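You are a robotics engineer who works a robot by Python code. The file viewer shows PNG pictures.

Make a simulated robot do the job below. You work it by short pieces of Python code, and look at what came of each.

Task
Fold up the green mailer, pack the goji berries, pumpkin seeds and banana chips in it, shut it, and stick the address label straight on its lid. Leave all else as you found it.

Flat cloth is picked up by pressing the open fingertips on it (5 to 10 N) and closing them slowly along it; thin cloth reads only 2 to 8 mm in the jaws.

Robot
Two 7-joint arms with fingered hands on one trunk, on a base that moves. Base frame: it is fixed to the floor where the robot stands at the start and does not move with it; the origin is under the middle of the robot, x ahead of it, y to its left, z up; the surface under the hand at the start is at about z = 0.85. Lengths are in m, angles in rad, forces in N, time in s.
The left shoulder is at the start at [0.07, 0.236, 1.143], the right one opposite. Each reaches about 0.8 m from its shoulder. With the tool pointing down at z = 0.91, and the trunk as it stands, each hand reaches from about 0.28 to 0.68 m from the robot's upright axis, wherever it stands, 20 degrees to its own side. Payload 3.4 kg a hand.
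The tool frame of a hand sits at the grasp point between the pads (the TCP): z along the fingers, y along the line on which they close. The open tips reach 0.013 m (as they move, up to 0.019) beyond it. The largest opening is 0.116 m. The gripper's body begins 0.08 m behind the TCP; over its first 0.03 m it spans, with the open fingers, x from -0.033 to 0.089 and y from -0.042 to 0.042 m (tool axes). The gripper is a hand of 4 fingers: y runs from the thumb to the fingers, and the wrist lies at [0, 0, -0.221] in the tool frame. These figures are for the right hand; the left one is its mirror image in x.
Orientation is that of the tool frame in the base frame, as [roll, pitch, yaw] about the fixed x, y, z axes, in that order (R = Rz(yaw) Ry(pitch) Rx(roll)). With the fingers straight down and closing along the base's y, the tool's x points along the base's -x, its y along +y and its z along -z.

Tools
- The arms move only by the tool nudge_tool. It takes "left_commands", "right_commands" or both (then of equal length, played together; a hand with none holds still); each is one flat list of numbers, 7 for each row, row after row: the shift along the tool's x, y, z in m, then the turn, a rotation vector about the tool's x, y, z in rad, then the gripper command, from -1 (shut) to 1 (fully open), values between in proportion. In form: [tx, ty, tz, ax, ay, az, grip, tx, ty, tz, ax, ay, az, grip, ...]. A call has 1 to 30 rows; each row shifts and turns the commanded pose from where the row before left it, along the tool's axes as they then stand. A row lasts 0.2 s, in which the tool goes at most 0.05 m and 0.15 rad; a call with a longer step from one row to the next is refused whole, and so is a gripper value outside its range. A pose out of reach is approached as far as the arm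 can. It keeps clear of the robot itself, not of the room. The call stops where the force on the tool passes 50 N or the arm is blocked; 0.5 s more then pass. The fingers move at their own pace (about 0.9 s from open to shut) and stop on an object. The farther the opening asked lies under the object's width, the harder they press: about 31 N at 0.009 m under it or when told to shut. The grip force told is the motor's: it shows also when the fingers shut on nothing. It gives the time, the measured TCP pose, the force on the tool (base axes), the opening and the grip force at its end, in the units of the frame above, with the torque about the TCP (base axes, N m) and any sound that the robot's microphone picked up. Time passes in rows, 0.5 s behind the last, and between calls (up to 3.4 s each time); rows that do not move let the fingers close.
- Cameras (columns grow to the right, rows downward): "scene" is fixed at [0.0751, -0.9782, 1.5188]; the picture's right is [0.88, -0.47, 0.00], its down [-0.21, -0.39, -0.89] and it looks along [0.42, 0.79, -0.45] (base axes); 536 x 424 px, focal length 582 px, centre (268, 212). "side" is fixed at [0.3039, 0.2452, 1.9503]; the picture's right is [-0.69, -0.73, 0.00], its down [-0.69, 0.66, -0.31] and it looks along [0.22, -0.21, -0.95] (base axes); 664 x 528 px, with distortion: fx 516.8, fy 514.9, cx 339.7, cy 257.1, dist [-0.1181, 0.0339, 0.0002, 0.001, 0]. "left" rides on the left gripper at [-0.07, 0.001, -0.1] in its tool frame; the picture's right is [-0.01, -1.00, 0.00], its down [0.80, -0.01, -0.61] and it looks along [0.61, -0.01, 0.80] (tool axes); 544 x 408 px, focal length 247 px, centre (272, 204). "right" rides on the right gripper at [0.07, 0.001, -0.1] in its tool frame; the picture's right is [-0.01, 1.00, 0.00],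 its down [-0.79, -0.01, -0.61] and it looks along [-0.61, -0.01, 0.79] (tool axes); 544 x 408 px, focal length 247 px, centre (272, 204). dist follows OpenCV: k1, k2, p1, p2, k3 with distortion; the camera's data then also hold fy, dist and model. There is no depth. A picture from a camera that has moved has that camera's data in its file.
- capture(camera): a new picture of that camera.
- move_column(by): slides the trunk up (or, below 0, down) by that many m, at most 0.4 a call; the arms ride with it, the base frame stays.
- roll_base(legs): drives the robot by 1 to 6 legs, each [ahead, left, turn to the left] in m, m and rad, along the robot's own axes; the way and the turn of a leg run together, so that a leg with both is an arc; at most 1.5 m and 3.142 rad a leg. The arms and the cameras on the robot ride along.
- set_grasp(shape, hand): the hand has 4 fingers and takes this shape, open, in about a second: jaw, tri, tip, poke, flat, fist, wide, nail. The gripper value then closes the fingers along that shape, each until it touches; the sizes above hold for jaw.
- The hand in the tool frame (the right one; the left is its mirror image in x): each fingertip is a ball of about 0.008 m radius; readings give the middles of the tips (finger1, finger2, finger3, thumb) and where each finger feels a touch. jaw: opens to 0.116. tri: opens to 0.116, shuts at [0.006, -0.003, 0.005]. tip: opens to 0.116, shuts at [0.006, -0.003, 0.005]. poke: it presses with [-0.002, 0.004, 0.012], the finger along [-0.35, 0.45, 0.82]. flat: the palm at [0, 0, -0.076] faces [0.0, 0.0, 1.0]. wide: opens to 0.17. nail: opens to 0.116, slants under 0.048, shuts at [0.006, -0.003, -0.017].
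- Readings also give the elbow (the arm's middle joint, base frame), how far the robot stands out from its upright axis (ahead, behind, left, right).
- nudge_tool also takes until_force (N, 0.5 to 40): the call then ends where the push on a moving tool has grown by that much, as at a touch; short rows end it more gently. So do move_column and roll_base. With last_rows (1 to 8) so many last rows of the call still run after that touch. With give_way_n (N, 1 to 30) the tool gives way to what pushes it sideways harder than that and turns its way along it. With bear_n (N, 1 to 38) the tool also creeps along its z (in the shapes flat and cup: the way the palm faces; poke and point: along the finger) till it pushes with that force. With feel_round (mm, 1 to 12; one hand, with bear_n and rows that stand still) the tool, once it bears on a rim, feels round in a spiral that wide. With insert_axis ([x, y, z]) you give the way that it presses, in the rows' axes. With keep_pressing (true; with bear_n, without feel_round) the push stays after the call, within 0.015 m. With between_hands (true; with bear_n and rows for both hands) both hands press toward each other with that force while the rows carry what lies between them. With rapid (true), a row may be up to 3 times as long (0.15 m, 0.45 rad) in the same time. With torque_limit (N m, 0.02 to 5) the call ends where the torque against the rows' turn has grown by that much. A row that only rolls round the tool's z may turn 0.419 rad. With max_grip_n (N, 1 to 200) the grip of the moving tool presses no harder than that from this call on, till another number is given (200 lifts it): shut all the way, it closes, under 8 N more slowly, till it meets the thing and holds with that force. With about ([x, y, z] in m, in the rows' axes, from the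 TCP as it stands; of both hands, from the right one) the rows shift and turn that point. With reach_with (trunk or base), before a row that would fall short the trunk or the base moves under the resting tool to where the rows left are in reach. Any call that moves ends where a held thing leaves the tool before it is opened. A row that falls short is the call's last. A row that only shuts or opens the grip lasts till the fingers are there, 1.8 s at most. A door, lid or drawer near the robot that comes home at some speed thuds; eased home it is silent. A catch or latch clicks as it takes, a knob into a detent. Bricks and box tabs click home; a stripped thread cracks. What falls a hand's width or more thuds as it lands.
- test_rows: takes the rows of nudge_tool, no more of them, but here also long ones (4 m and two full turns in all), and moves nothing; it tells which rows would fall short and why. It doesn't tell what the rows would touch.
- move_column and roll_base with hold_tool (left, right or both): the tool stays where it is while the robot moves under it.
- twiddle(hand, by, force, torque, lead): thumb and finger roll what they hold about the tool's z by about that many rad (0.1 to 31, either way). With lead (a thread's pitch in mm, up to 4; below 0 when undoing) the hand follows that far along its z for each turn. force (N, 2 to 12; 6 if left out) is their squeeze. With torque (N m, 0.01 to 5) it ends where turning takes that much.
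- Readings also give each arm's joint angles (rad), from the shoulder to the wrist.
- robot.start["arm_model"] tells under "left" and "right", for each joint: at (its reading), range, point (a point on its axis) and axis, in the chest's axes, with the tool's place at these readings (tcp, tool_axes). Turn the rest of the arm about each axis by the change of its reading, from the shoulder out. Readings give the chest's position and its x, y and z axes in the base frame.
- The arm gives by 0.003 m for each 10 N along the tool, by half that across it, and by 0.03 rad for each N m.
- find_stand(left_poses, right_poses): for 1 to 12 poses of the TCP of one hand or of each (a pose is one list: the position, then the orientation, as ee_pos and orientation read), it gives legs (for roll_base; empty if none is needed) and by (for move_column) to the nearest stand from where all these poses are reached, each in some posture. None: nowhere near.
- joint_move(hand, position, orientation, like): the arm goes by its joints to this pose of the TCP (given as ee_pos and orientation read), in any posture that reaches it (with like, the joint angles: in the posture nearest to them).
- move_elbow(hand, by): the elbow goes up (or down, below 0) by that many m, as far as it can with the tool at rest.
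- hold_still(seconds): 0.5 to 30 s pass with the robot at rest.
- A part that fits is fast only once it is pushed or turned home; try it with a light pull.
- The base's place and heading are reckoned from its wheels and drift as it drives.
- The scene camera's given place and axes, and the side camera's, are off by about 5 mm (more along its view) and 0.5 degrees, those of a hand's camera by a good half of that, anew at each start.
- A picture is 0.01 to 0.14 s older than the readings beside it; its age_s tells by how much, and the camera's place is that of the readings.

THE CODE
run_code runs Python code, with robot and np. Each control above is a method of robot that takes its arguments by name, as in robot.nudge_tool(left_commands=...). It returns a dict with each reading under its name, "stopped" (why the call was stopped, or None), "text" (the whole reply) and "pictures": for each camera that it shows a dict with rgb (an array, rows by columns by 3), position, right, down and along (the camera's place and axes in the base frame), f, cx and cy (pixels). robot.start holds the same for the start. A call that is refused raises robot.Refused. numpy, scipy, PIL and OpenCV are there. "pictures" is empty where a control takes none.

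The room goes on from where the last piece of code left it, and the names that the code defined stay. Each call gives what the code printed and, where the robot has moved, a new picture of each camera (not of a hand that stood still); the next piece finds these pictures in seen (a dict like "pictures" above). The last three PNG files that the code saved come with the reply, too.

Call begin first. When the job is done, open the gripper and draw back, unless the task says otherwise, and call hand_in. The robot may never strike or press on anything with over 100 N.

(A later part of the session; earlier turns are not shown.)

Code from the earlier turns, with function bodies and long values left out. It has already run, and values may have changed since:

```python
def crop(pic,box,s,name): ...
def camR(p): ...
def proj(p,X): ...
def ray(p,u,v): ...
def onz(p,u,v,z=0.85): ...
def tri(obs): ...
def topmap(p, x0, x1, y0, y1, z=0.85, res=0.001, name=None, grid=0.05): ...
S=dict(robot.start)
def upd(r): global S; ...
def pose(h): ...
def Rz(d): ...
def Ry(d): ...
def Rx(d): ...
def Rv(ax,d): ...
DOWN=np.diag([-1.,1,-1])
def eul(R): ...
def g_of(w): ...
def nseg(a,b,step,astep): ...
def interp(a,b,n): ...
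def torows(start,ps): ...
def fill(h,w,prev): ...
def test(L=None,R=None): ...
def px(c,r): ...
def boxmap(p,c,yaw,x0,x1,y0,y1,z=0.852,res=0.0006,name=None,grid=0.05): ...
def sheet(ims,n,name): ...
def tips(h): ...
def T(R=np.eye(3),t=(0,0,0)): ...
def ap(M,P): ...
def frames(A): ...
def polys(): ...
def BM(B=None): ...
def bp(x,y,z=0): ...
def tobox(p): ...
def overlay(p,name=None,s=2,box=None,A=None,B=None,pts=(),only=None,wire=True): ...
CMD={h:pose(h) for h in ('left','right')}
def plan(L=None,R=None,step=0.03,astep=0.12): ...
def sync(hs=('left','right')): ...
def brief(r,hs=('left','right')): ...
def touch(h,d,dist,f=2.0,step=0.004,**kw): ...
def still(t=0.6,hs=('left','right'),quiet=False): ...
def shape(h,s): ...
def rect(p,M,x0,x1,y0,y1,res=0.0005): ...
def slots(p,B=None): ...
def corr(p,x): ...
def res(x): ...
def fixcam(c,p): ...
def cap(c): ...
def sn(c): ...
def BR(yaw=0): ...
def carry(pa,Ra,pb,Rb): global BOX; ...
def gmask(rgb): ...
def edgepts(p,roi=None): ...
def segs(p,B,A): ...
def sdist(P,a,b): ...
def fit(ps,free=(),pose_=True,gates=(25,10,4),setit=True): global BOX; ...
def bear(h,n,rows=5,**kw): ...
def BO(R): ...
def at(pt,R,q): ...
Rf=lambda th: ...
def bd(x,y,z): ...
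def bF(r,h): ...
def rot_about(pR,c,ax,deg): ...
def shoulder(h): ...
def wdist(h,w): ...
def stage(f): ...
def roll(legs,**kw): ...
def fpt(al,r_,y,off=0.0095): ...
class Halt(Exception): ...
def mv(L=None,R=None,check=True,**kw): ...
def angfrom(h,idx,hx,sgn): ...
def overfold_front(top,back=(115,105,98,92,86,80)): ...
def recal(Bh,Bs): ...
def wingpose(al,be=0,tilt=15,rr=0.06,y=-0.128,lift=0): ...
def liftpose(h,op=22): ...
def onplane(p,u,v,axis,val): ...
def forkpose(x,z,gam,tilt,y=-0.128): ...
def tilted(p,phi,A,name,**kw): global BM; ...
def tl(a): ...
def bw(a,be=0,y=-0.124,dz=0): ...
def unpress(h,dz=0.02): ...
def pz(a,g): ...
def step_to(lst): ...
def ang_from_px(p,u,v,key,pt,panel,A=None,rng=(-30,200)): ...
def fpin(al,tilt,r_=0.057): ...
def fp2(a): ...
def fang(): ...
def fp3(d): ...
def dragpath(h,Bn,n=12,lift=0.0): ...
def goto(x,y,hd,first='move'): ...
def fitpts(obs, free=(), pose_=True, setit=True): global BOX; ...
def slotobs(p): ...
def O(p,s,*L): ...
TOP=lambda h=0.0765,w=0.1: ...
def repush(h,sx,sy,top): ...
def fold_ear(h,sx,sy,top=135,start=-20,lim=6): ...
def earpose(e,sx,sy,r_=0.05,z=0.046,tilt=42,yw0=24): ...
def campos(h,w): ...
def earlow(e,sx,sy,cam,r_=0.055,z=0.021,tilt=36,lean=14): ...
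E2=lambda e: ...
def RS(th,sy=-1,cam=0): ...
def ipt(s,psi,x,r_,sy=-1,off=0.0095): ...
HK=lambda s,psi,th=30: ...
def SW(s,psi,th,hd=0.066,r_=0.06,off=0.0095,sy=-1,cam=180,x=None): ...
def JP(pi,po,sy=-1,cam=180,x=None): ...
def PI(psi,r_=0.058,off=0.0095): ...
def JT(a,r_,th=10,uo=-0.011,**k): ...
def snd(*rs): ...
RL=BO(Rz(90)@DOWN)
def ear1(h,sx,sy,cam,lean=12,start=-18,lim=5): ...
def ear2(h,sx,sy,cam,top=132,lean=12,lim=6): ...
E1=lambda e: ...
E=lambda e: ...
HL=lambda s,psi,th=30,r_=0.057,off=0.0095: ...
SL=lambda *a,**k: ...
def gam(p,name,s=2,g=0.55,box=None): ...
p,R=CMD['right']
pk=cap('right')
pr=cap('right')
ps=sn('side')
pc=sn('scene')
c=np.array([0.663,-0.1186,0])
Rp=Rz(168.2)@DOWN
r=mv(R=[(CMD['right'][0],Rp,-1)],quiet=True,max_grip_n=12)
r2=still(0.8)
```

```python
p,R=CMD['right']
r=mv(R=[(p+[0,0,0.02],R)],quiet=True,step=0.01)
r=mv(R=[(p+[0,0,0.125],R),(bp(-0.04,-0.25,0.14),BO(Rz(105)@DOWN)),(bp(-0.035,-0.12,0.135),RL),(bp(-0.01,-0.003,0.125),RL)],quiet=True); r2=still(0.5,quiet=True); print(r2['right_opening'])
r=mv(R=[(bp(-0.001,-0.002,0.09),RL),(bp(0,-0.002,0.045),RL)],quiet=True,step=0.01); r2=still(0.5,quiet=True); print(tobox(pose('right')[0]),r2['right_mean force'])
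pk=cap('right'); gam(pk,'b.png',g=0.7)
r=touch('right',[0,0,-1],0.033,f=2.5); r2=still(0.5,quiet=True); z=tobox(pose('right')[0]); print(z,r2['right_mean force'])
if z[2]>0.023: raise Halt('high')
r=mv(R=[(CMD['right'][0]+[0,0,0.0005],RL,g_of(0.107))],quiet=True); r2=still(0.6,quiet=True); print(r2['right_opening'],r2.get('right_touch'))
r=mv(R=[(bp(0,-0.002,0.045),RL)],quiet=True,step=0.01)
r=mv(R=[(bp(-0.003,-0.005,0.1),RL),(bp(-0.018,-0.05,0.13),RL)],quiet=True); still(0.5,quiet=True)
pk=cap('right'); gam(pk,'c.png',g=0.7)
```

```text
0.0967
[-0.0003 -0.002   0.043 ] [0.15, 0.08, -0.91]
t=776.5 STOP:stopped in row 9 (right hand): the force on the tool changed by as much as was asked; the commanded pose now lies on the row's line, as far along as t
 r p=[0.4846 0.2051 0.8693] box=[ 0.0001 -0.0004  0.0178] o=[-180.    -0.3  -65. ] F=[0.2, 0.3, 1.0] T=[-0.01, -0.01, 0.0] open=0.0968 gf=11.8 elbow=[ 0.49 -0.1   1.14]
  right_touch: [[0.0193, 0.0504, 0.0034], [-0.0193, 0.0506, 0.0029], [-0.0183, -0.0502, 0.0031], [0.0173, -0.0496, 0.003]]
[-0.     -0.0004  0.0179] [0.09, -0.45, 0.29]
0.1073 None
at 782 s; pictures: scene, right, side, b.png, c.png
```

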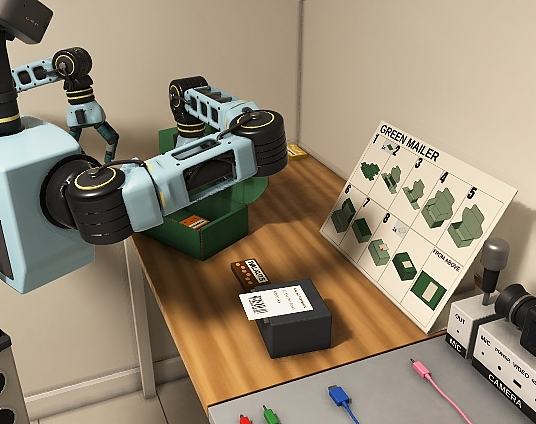

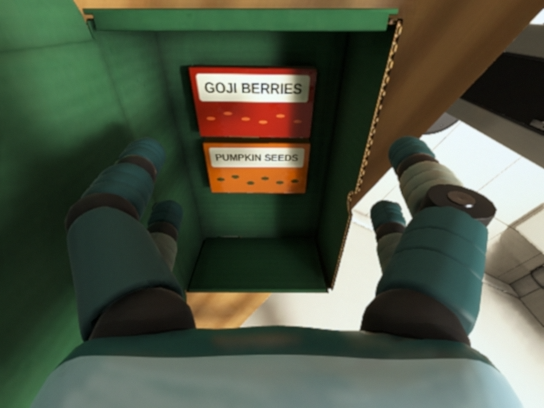

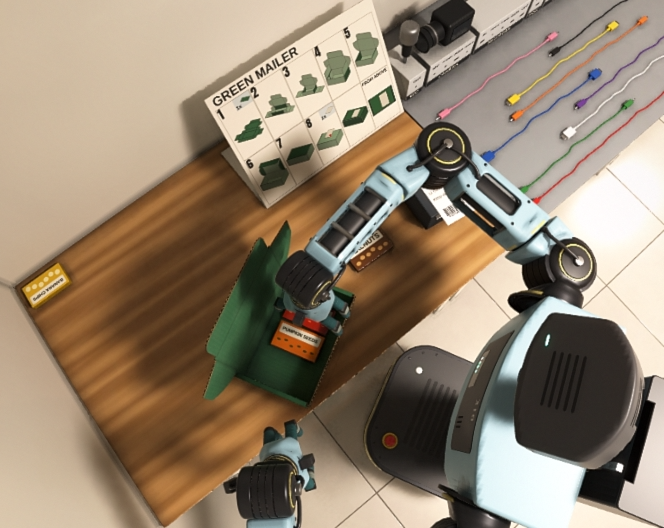

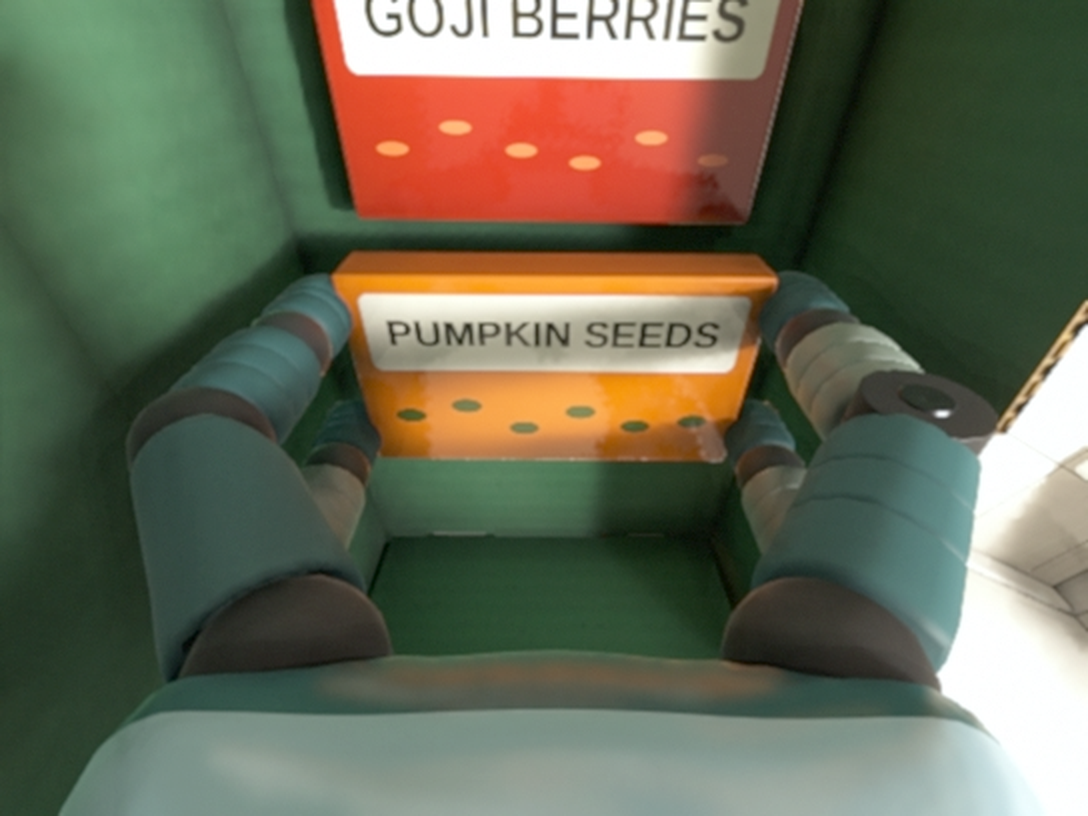

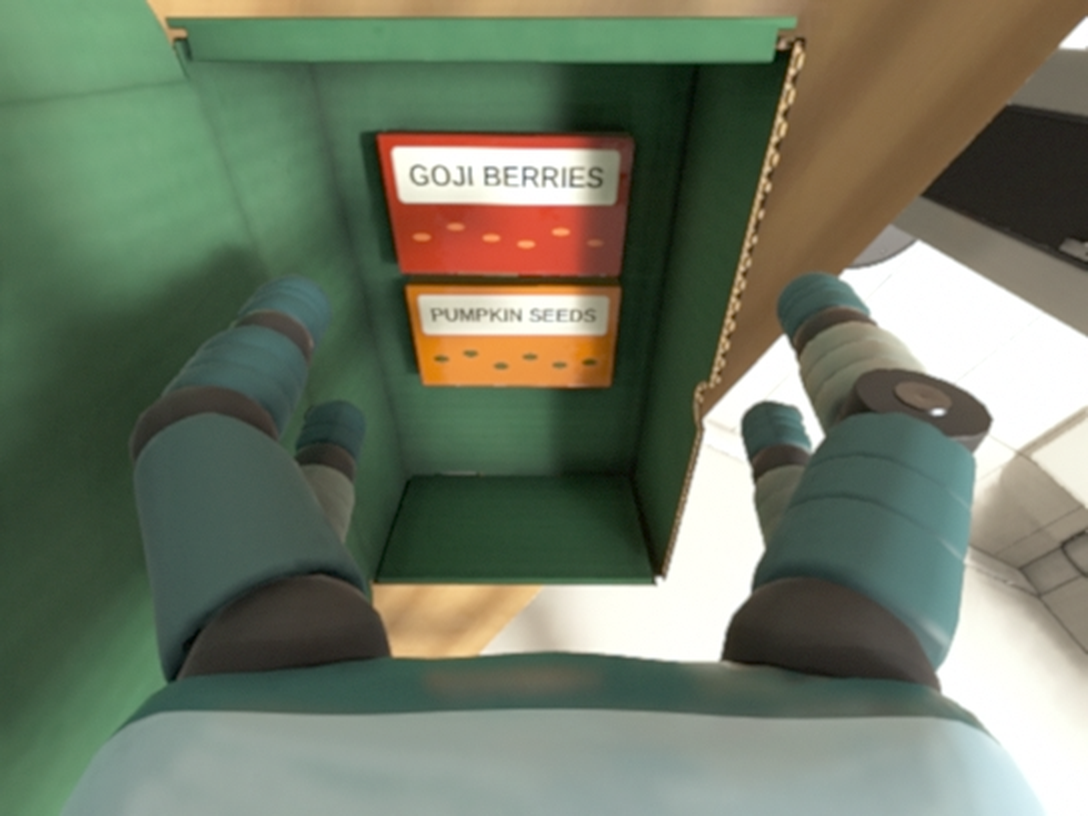

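```python
ps=cap('side'); pc=cap('scene')
topmap(ps,0.88,1.06,0.44,0.66,z=0.868,res=0.00025,name='a.png',grid=0.02)
topmap(ps,0.88,1.06,0.44,0.66,z=0.850,res=0.00025,name='b.png',grid=0.02)
crop(pc,(255,120,335,180),12,'c.png')
print(S['robot x, y, heading'],S['stands out'],S['chest position'])
```

```text
[0.0701, 0.0096, 0.397] [0.51, 0.263, 0.557, 0.376] [0.0758, 0.0131, 1.1435]
at 782 s; pictures: a.png, b.png, c.png
```

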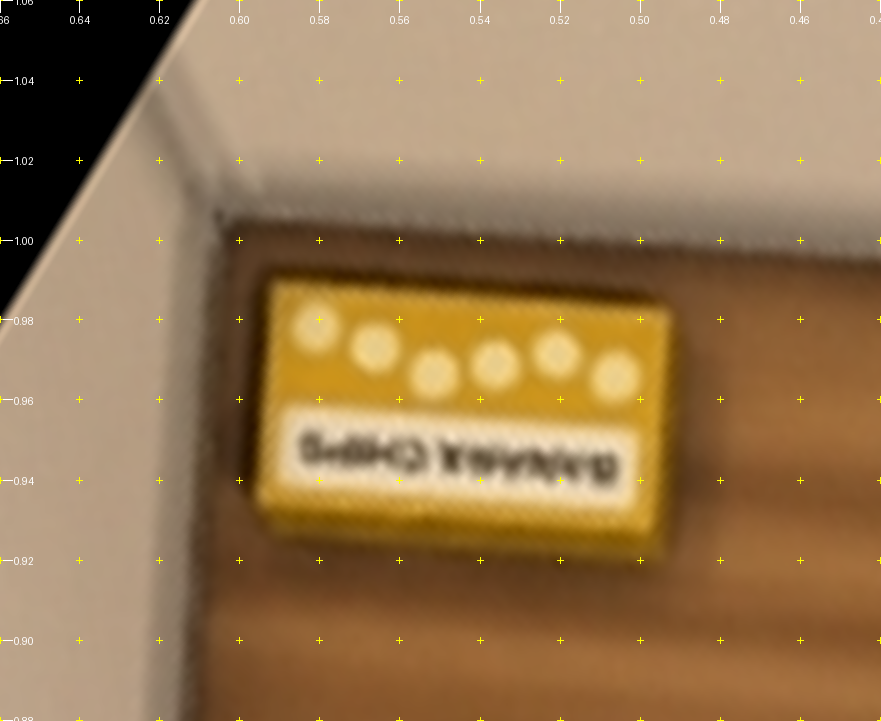

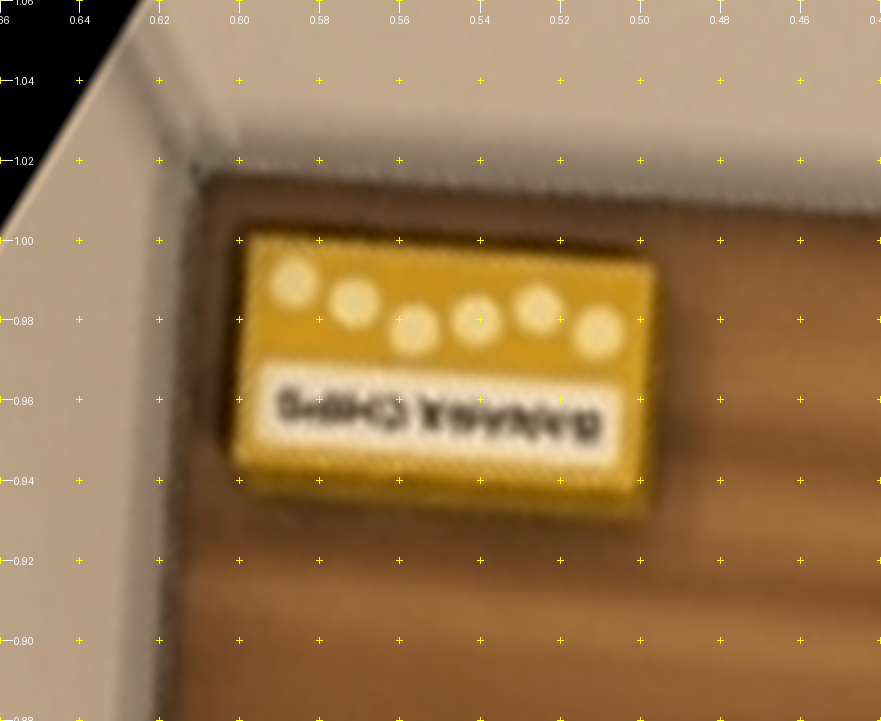

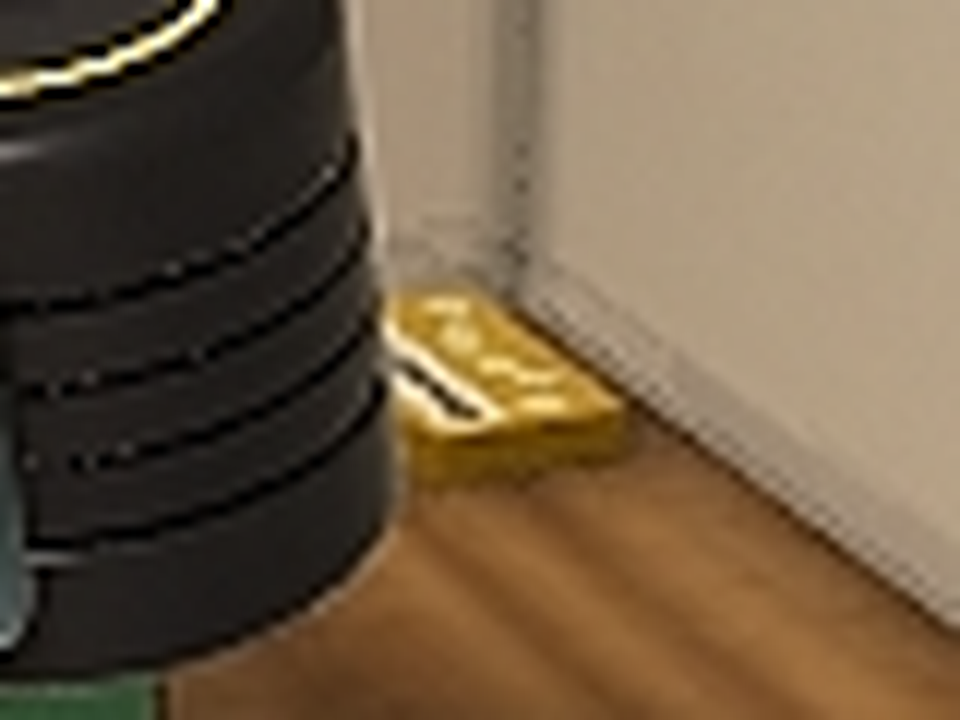

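```python
p,R=fpin(87,0,0.045)
r=mv(R=[(p+[0,0,0.075],R,g_of(0.04))],quiet=True); still(0.5,quiet=True)
pk=cap('right'); overlay(pk,'b.png',2)
r=mv(R=[(p,R,g_of(0.04))],quiet=True,step=0.012)
r=mv(R=[(p,R,g_of(0.012))],quiet=True,max_grip_n=20)
r=mv(R=[(p,R,-1)],quiet=True); r2=still(0.6,('right',))
Bn=[0.485,0.165,0.0]
W=dragpath('right',Bn,10)
r=mv(R=W,quiet=True,step=0.01,astep=0.04); r2=still(0.5,('right',)); print(snd(r,r2))
BOX=Bn
p,R=CMD['right']
r=mv(R=[(p,R,g_of(0.04))],quiet=True,max_grip_n=200)
r=mv(R=[(p+[0,0,0.08],R)],quiet=True); still(0.5,quiet=True)
pr=cap('right'); ps=cap('side')
overlay(pr,'c.png',2,wire=True); overlay(ps,'a.png',4,box=(180,200,420,440),wire=True)
```

```text
t=788.8
 r p=[0.4142 0.1727 0.9012] box=[-0.0774  0.0001  0.0497] o=[180.    0.1 -65. ] F=[0.1, 0.0, -0.6] T=[0.06, 0.02, 0.01] open=0.0010 gf=20.3 elbow=[ 0.5  -0.12  1.16]
  left_mean force: [0.21, -0.43, -0.33]
  right_mean force: [0.36, 0.15, -0.17]
  right_touch: [[0.0191, 0.0013, 0.0043], [-0.0187, 0.0011, 0.004], [-0.0194, -0.0018, 0.0047], [0.0181, -0.0022, 0.003]]
t=793.6
 r p=[0.4047 0.165  0.9018] box=[-0.0893 -0.0028  0.0503] o=[179.8   0.  -89.6] F=[-0.7, 0.3, -0.2] T=[0.01, 0.0, 0.11] open=0.0010 gf=19.9 elbow=[ 0.5  -0.13  1.16]
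  left_mean force: [0.07, -0.01, -0.2]
  right_mean force: [-0.05, 0.29, 0.22]
  right_touch: [[0.0181, 0.0008, 0.0034], [-0.019, 0.0018, 0.0042], [-0.0186, -0.0011, 0.0036], [0.0178, -0.0017, 0.0043]]
[]
at 796 s; pictures: scene, right, side, b.png, c.png, a.png
```

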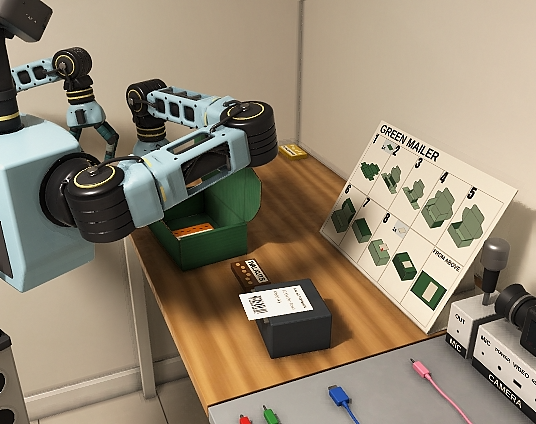

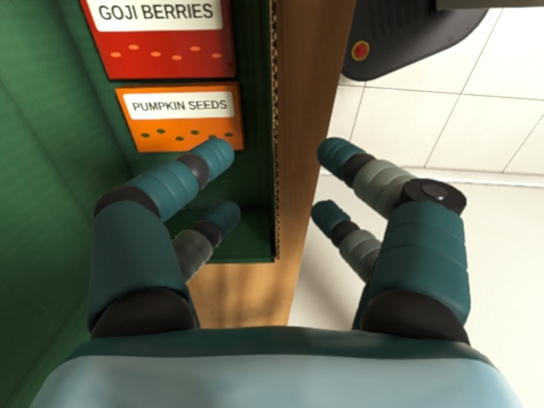

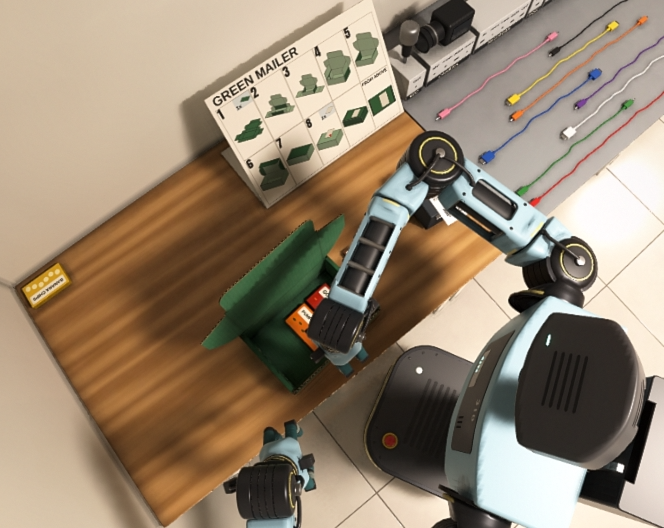

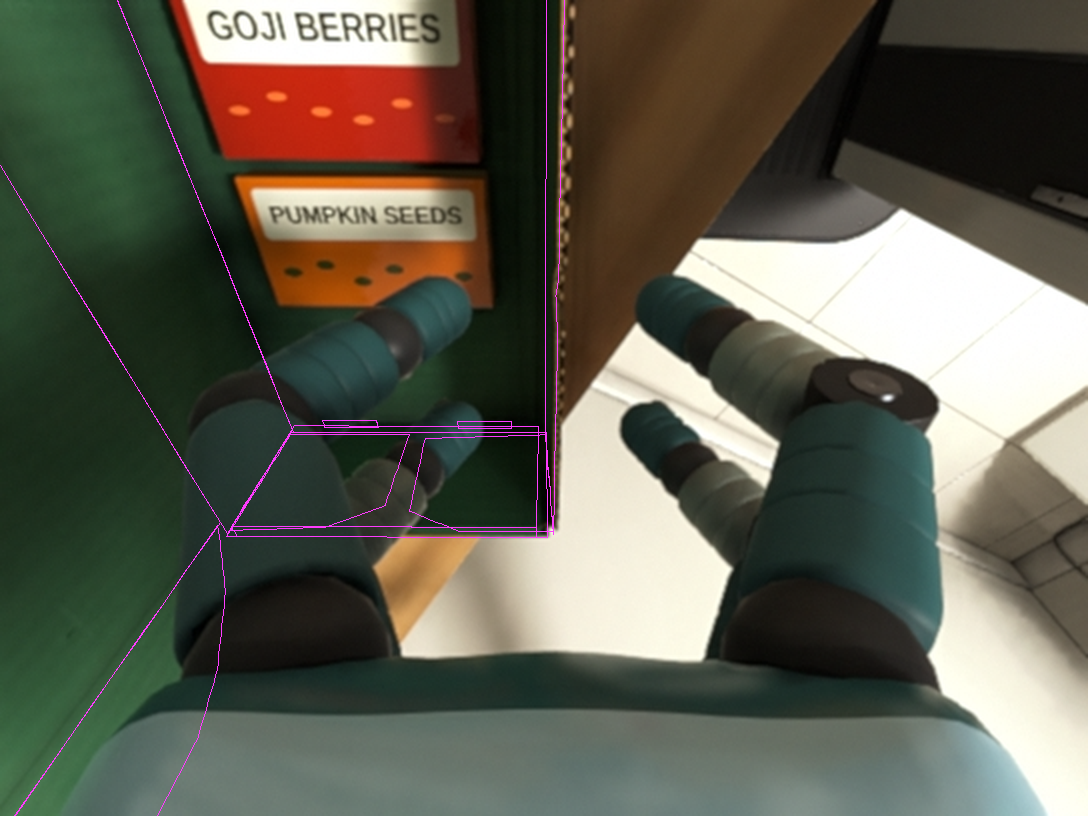

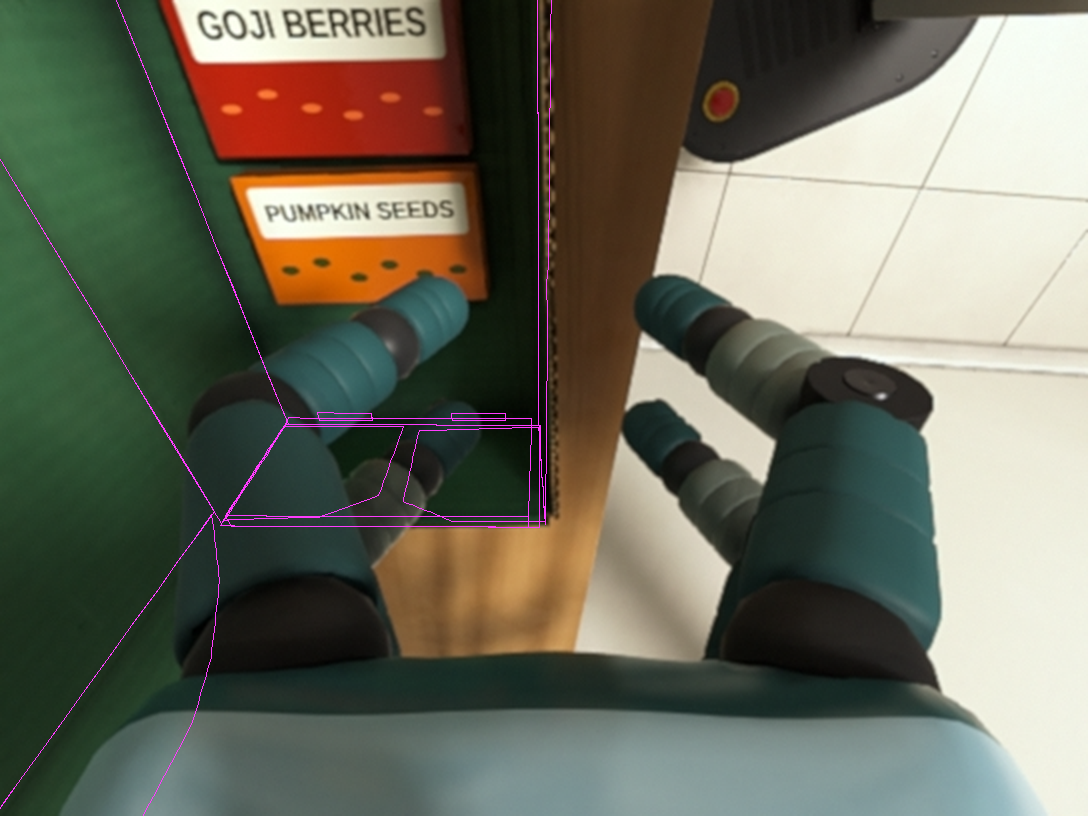

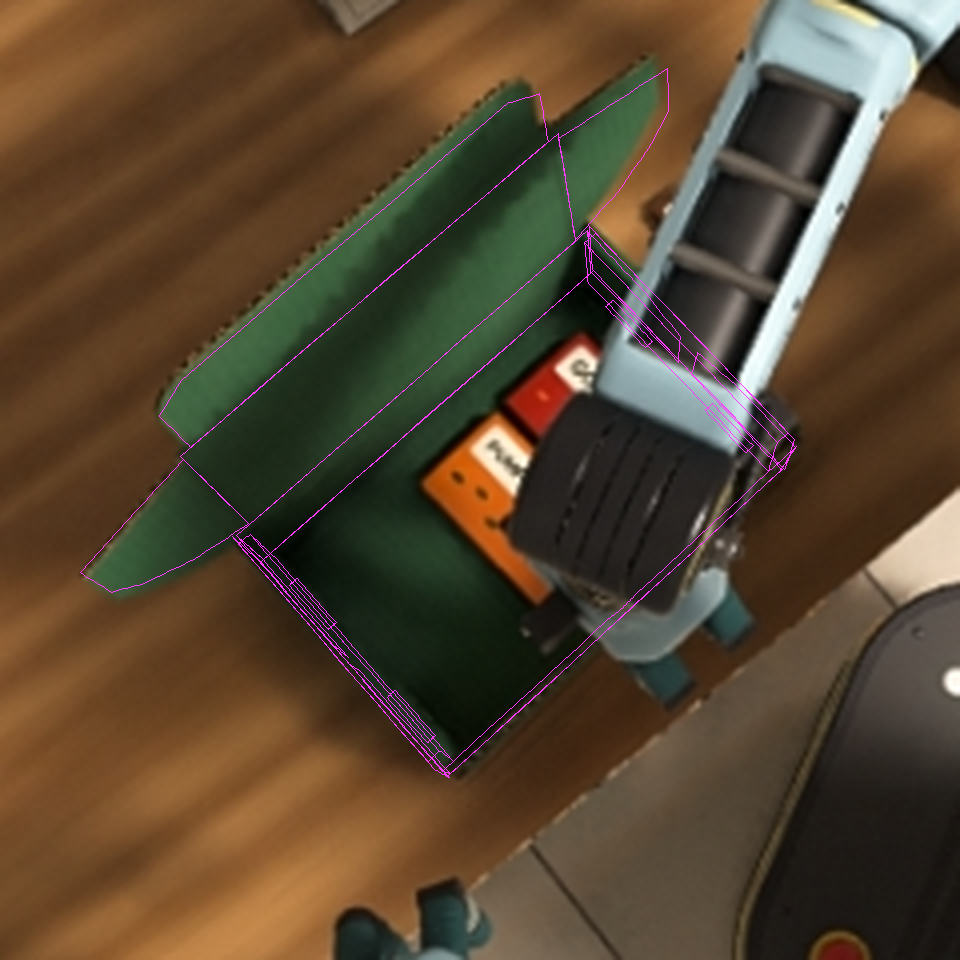

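```python
r=mv(R=[(np.array([0.36,-0.08,1.08]),Rz(120)@DOWN)],quiet=True); still(0.5,quiet=True)
ps=cap('side'); pc=cap('scene')
X,Y,Hh=S['robot x, y, heading']
def rob(v): return np.array([X,Y,0])+Rz(np.degrees(Hh))@np.array(v,float)
pts=[rob([a,b,z]) for a in (0.10,0.15) for b in (-0.15,0.15) for z in (0.95,1.25)]
overlay(pc,'b.png',2,wire=False,pts=pts); overlay(ps,'a.png',2,wire=False,pts=pts+[rob([a,b,0.25]) for a in (0.25,) for b in (-0.25,0,0.25)])
print(S['stands out'],S['right_elbow'],S['left_elbow'])
```

```text
Traceback (most recent call last):
  File "code105", line 1, in <module>
    r=mv(R=[(np.array([0.36,-0.08,1.08]),Rz(120)@DOWN)],quiet=True); still(0.5,quiet=True)
  File "code30", line 11, in mv
    raise Halt(t['text'][:900])
Halt: right hand would fall short: row 6 (row 6: joint 4 at its end (1 is at the shoulder); short by 0.034 m and 0.07 rad; the last pose is in reach with the trunk moved by -0.05 m; with reach_with the robot looks for a place from which the rows are in reach)
right fingertips at the last pose, as now bent (base frame): [[0.347, -0.111, 1.074], [0.327, -0.079, 1.074], [0.376, -0.051, 1.075], [0.394, -0.083, 1.074]]
at 796 s; pictures: scene, side
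```

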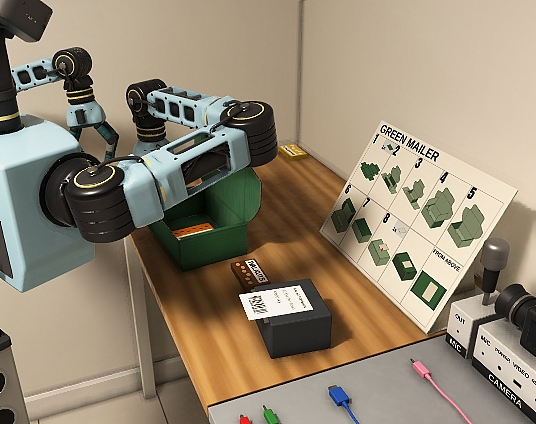

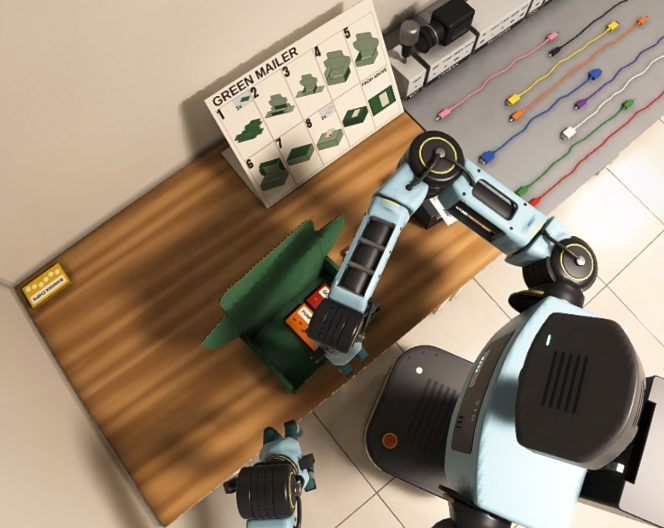

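```python
X,Y,Hh=S['robot x, y, heading']
def rob(v):
    X,Y,Hh=S['robot x, y, heading']; return np.array([X,Y,0])+Rz(np.degrees(Hh))@np.array(v,float)
r=mv(R=[(np.array([0.41,0.12,1.04]),CMD['right'][1]),(rob([0.37,-0.22,1.05]),Rz(120)@DOWN)],quiet=True); still(0.5,quiet=True)
ps=cap('side'); pc=cap('scene')
pts=[rob([a,b,z]) for a in (0.10,0.15) for b in (-0.15,0.15) for z in (0.95,1.25)]
overlay(pc,'b.png',2,wire=False,pts=pts); overlay(ps,'a.png',2,wire=False,pts=pts+[rob([a,b,0.25]) for a in (0.25,) for b in (-0.25,0,0.25)])
print(S['stands out'],S['right_elbow'],S['left_elbow'])
```

```text
[0.432, 0.263, 0.556, 0.537] [0.4485, -0.3404, 1.1793] [0.0485, 0.5362, 1.1488]
at 800 s; pictures: scene, right, side, b.png, a.png
```

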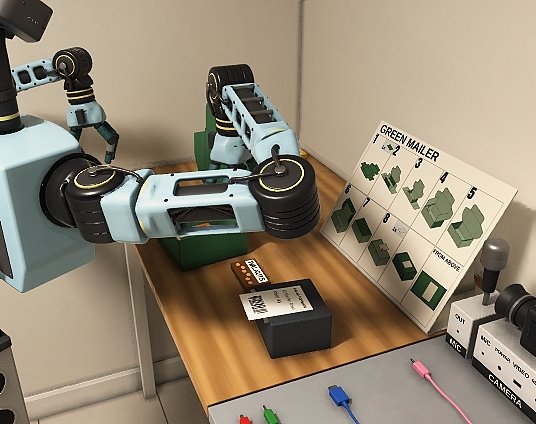

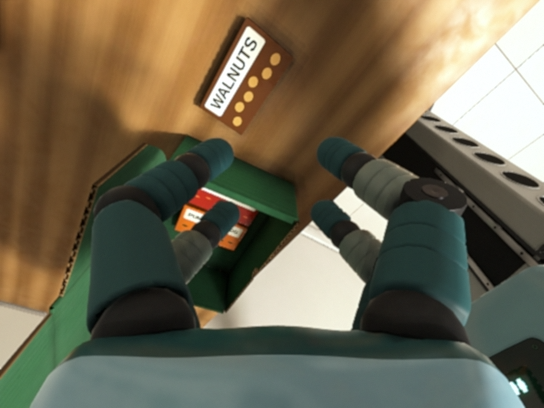

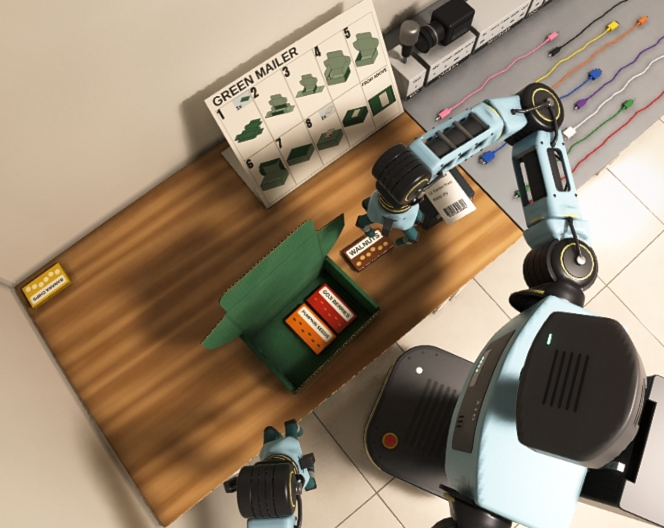

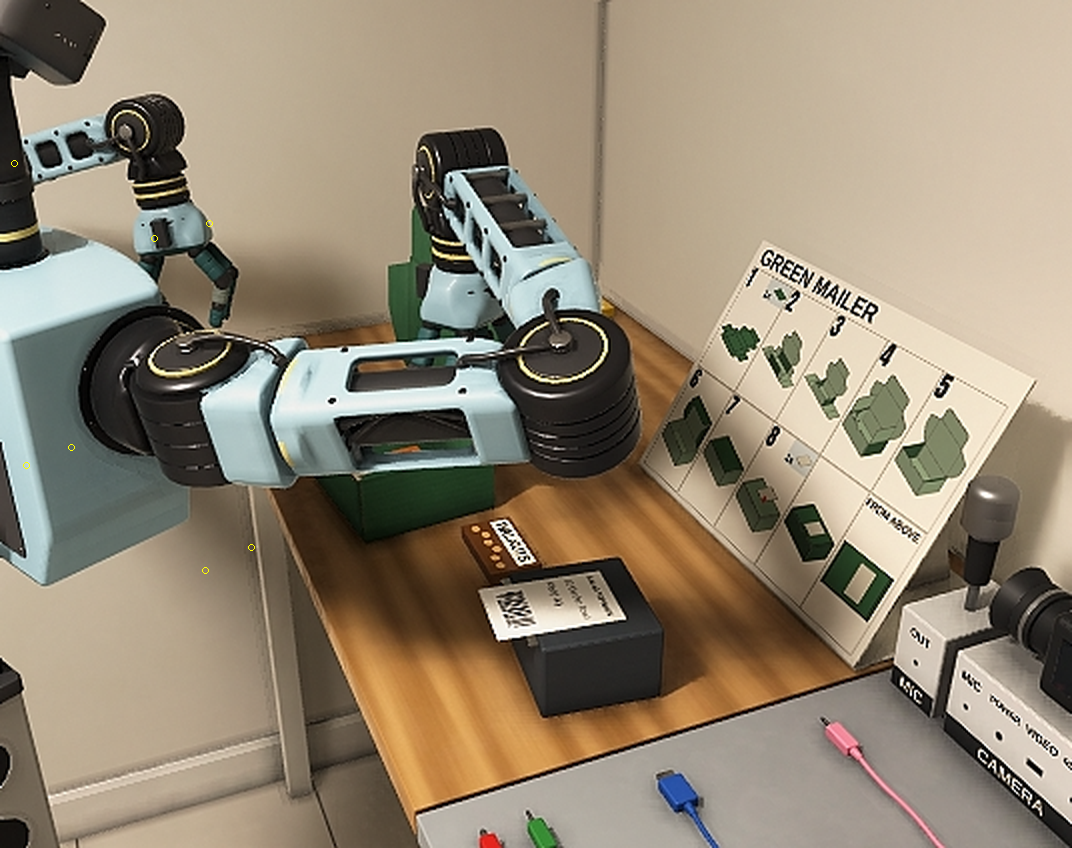

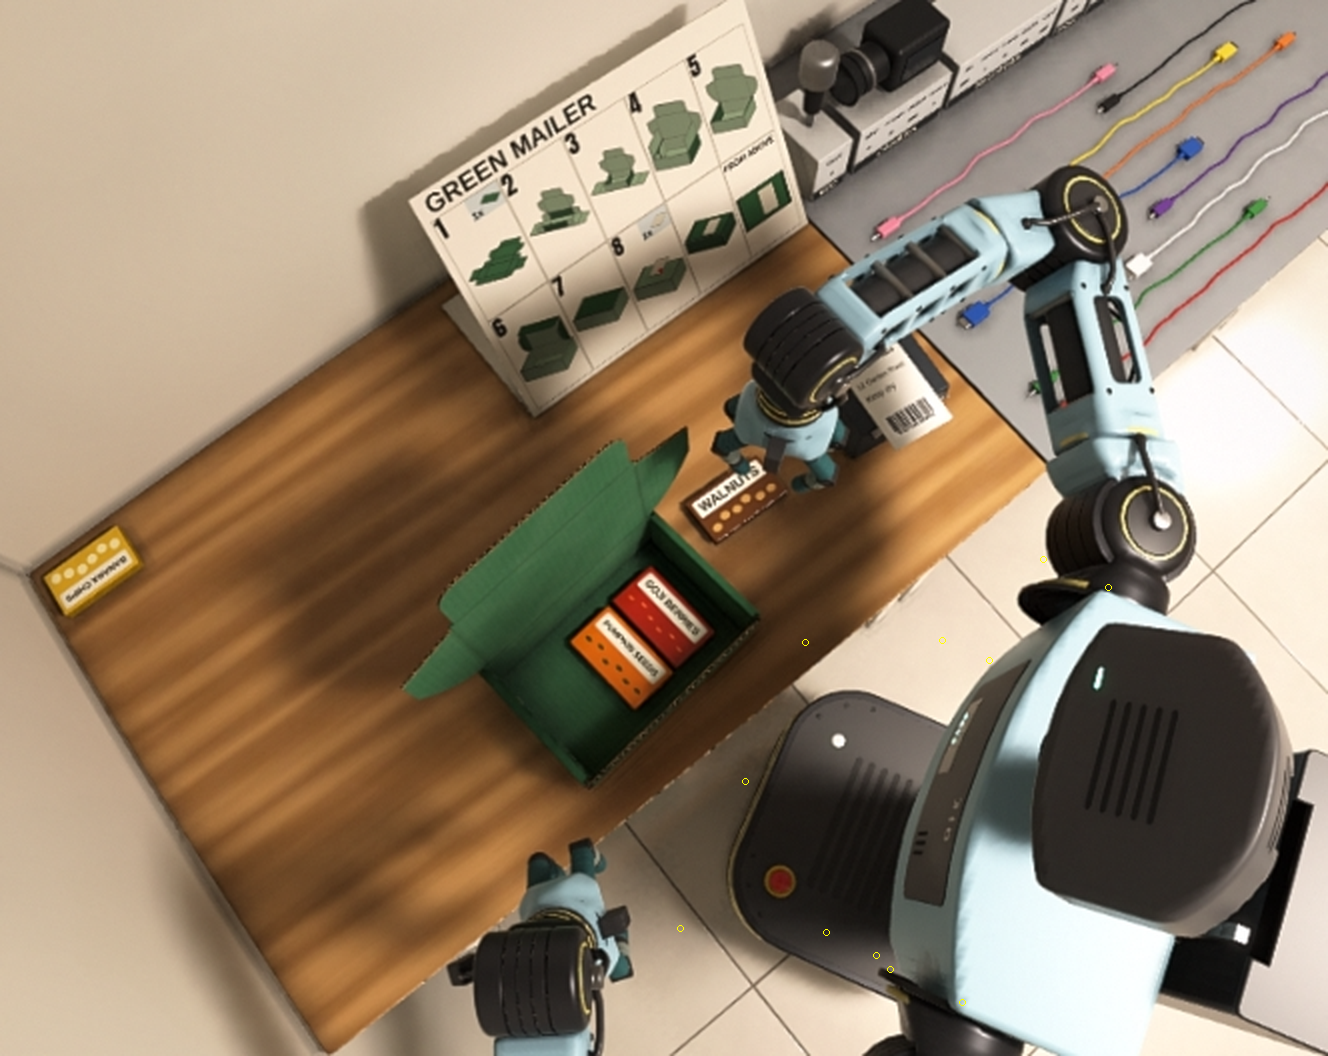

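```python
goto(-0.22,0.01,-10)
RB=Rz(15)@Ry(-45)@DOWN
def elb(h,w):
    s=shoulder(h); W_=w[0]-0.222*w[1][:,2]; d=np.linalg.norm(W_-s); u=(W_-s)/d; n=np.cross([0,0,1],u); n/=np.linalg.norm(n)
    if h=='right': n=-n
    return ((s+W_)/2+n*np.sqrt(max(0.295**2-d*d/4,0))).round(3),round(d,3)
X,Y,Hh=S['robot x, y, heading']
W=[(np.array([X+0.52,Y+0.33,1.0]),Rz(25)@Ry(-25)@DOWN,g_of(0.03)),(np.array([X+0.73,Y+0.42,0.96]),RB)]
print([elb('left',w) for w in W])
r=mv(L=W,quiet=True); still(0.6)
pl=cap('left'); overlay(pl,'c.png',2)
```

```text
robot [-0.2269, 0.0118, -0.184] [0.432, 0.263, 0.557, 0.537] None
[(array([-0.005,  0.504,  1.174]), np.float64(0.338)), (array([0.066, 0.463, 1.132]), np.float64(0.496))]
t=809.0
 l p=[0.5015 0.4323 0.9584] box=[0.0165 0.2673 0.1069] o=[ 179.7   44.7 -165.1] F=[-0.1, 0.3, -0.3] T=[0.03, 0.01, -0.01] open=0.0295 gf=0.0 elbow=[0.05 0.45 1.12]
 r p=[ 0.0901 -0.2736  1.0464] box=[-0.3949 -0.4386  0.1949] o=[180.    0.1 -93.4] F=[-0.3, 0.4, 0.3] T=[-0.01, 0.0, -0.01] open=0.0395 gf=0.0 elbow=[-0.11 -0.49  1.18]
  left_mean force: [-0.09, 0.0, 0.21]
  right_mean force: [-0.24, 0.17, -0.25]
at 809 s; pictures: scene, right, left, side, c.png
```

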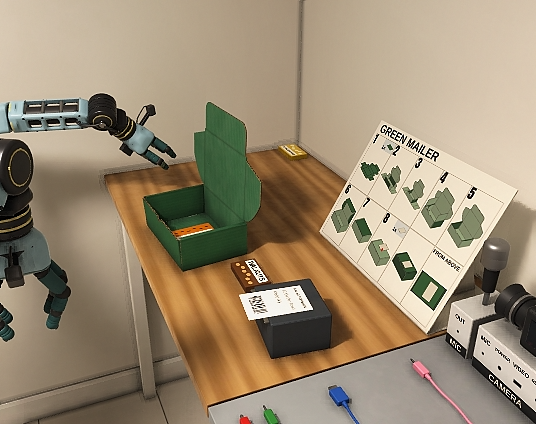

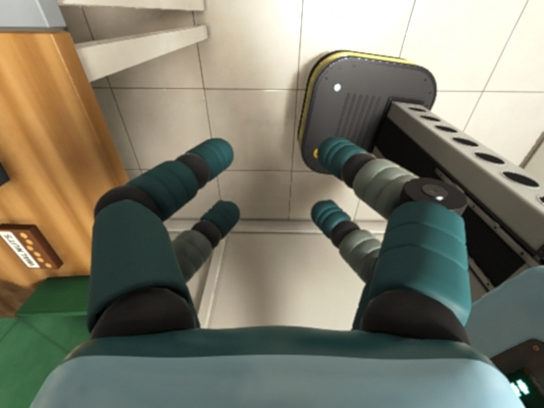

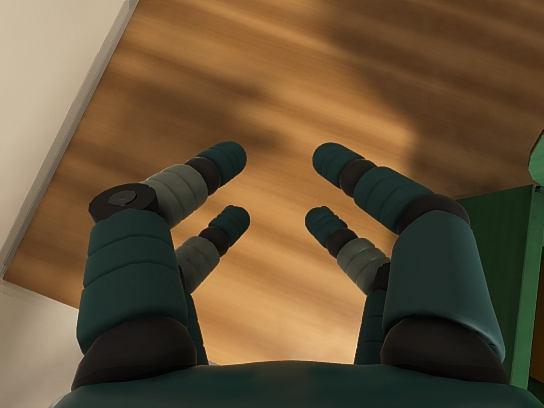

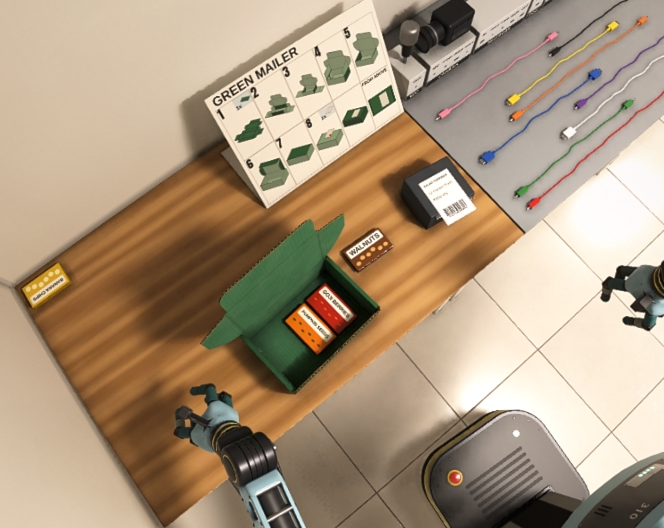

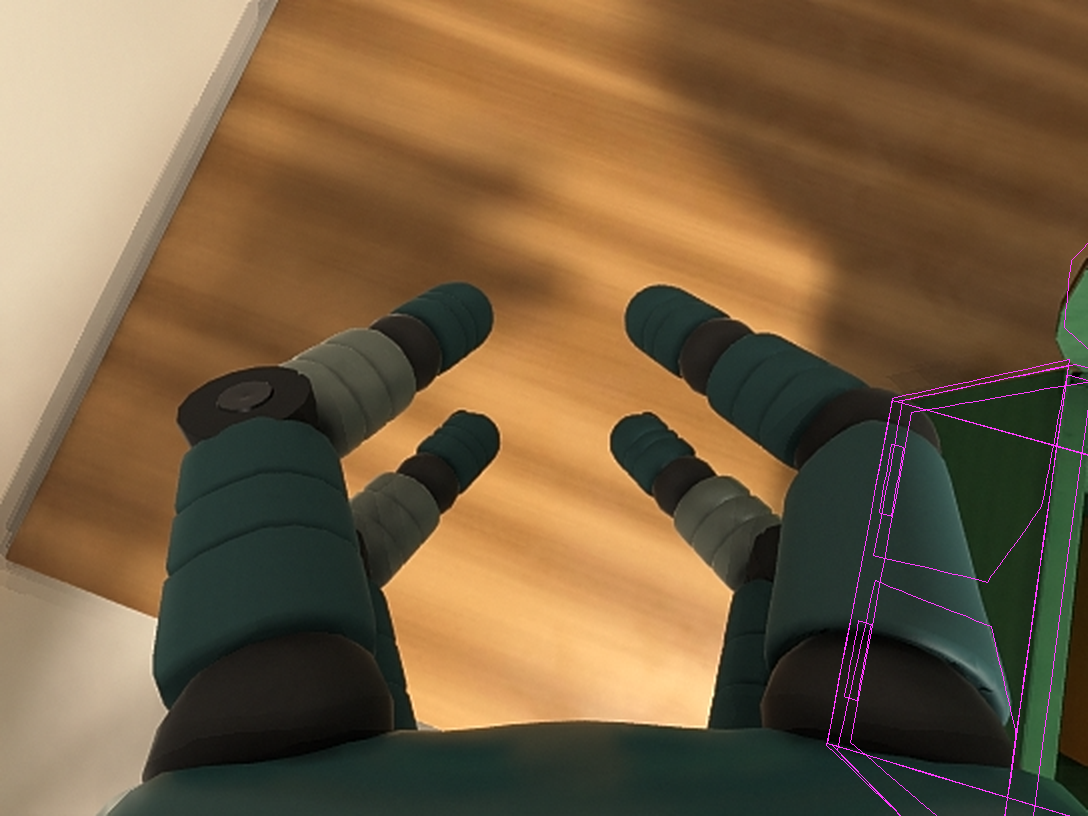

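```python
def slide(dx,dy,**kw):
    Hh=S['robot x, y, heading'][2]; d=Rz(-np.degrees(Hh))@np.array([dx,dy,0]); return roll([[float(d[0]),float(d[1]),0]],**kw)
slide(0.03,0.07); slide(0.30,0.0)
still(0.5)
pl=cap('left'); ps=cap('side'); overlay(pl,'c.png',2)
print([tobox(x).round(3) for x in tips('left')])
```

```text
robot [-0.202, 0.0871, -0.185] [0.68, 0.263, 0.598, 0.537] None
robot [0.1074, 0.0818, -0.172] [0.68, 0.263, 0.598, 0.537] None
t=815.2
 l p=[0.8313 0.5096 0.9585] box=[0.3463 0.3446 0.107 ] o=[ 179.8   44.8 -164.7] F=[-0.2, -0.7, -0.3] T=[0.0, 0.03, 0.0] open=0.0295 gf=0.0 elbow=[0.38 0.52 1.12]
 r p=[ 0.4266 -0.2001  1.0465] box=[-0.0584 -0.3651  0.195 ] o=[-179.9    0.1  -92.7] F=[0.4, 0.2, -0.2] T=[0.01, -0.02, -0.02] open=0.0395 gf=0.0 elbow=[ 0.23 -0.42  1.18]
  left_mean force: [-0.13, 0.14, -0.17]
  right_mean force: [-0.2, 0.1, -0.14]
[array([0.357, 0.371, 0.118]), array([0.33 , 0.365, 0.09 ]), array([0.343, 0.32 , 0.09 ]), array([0.368, 0.326, 0.115])]
at 815 s; pictures: scene, right, left, side, c.png
```

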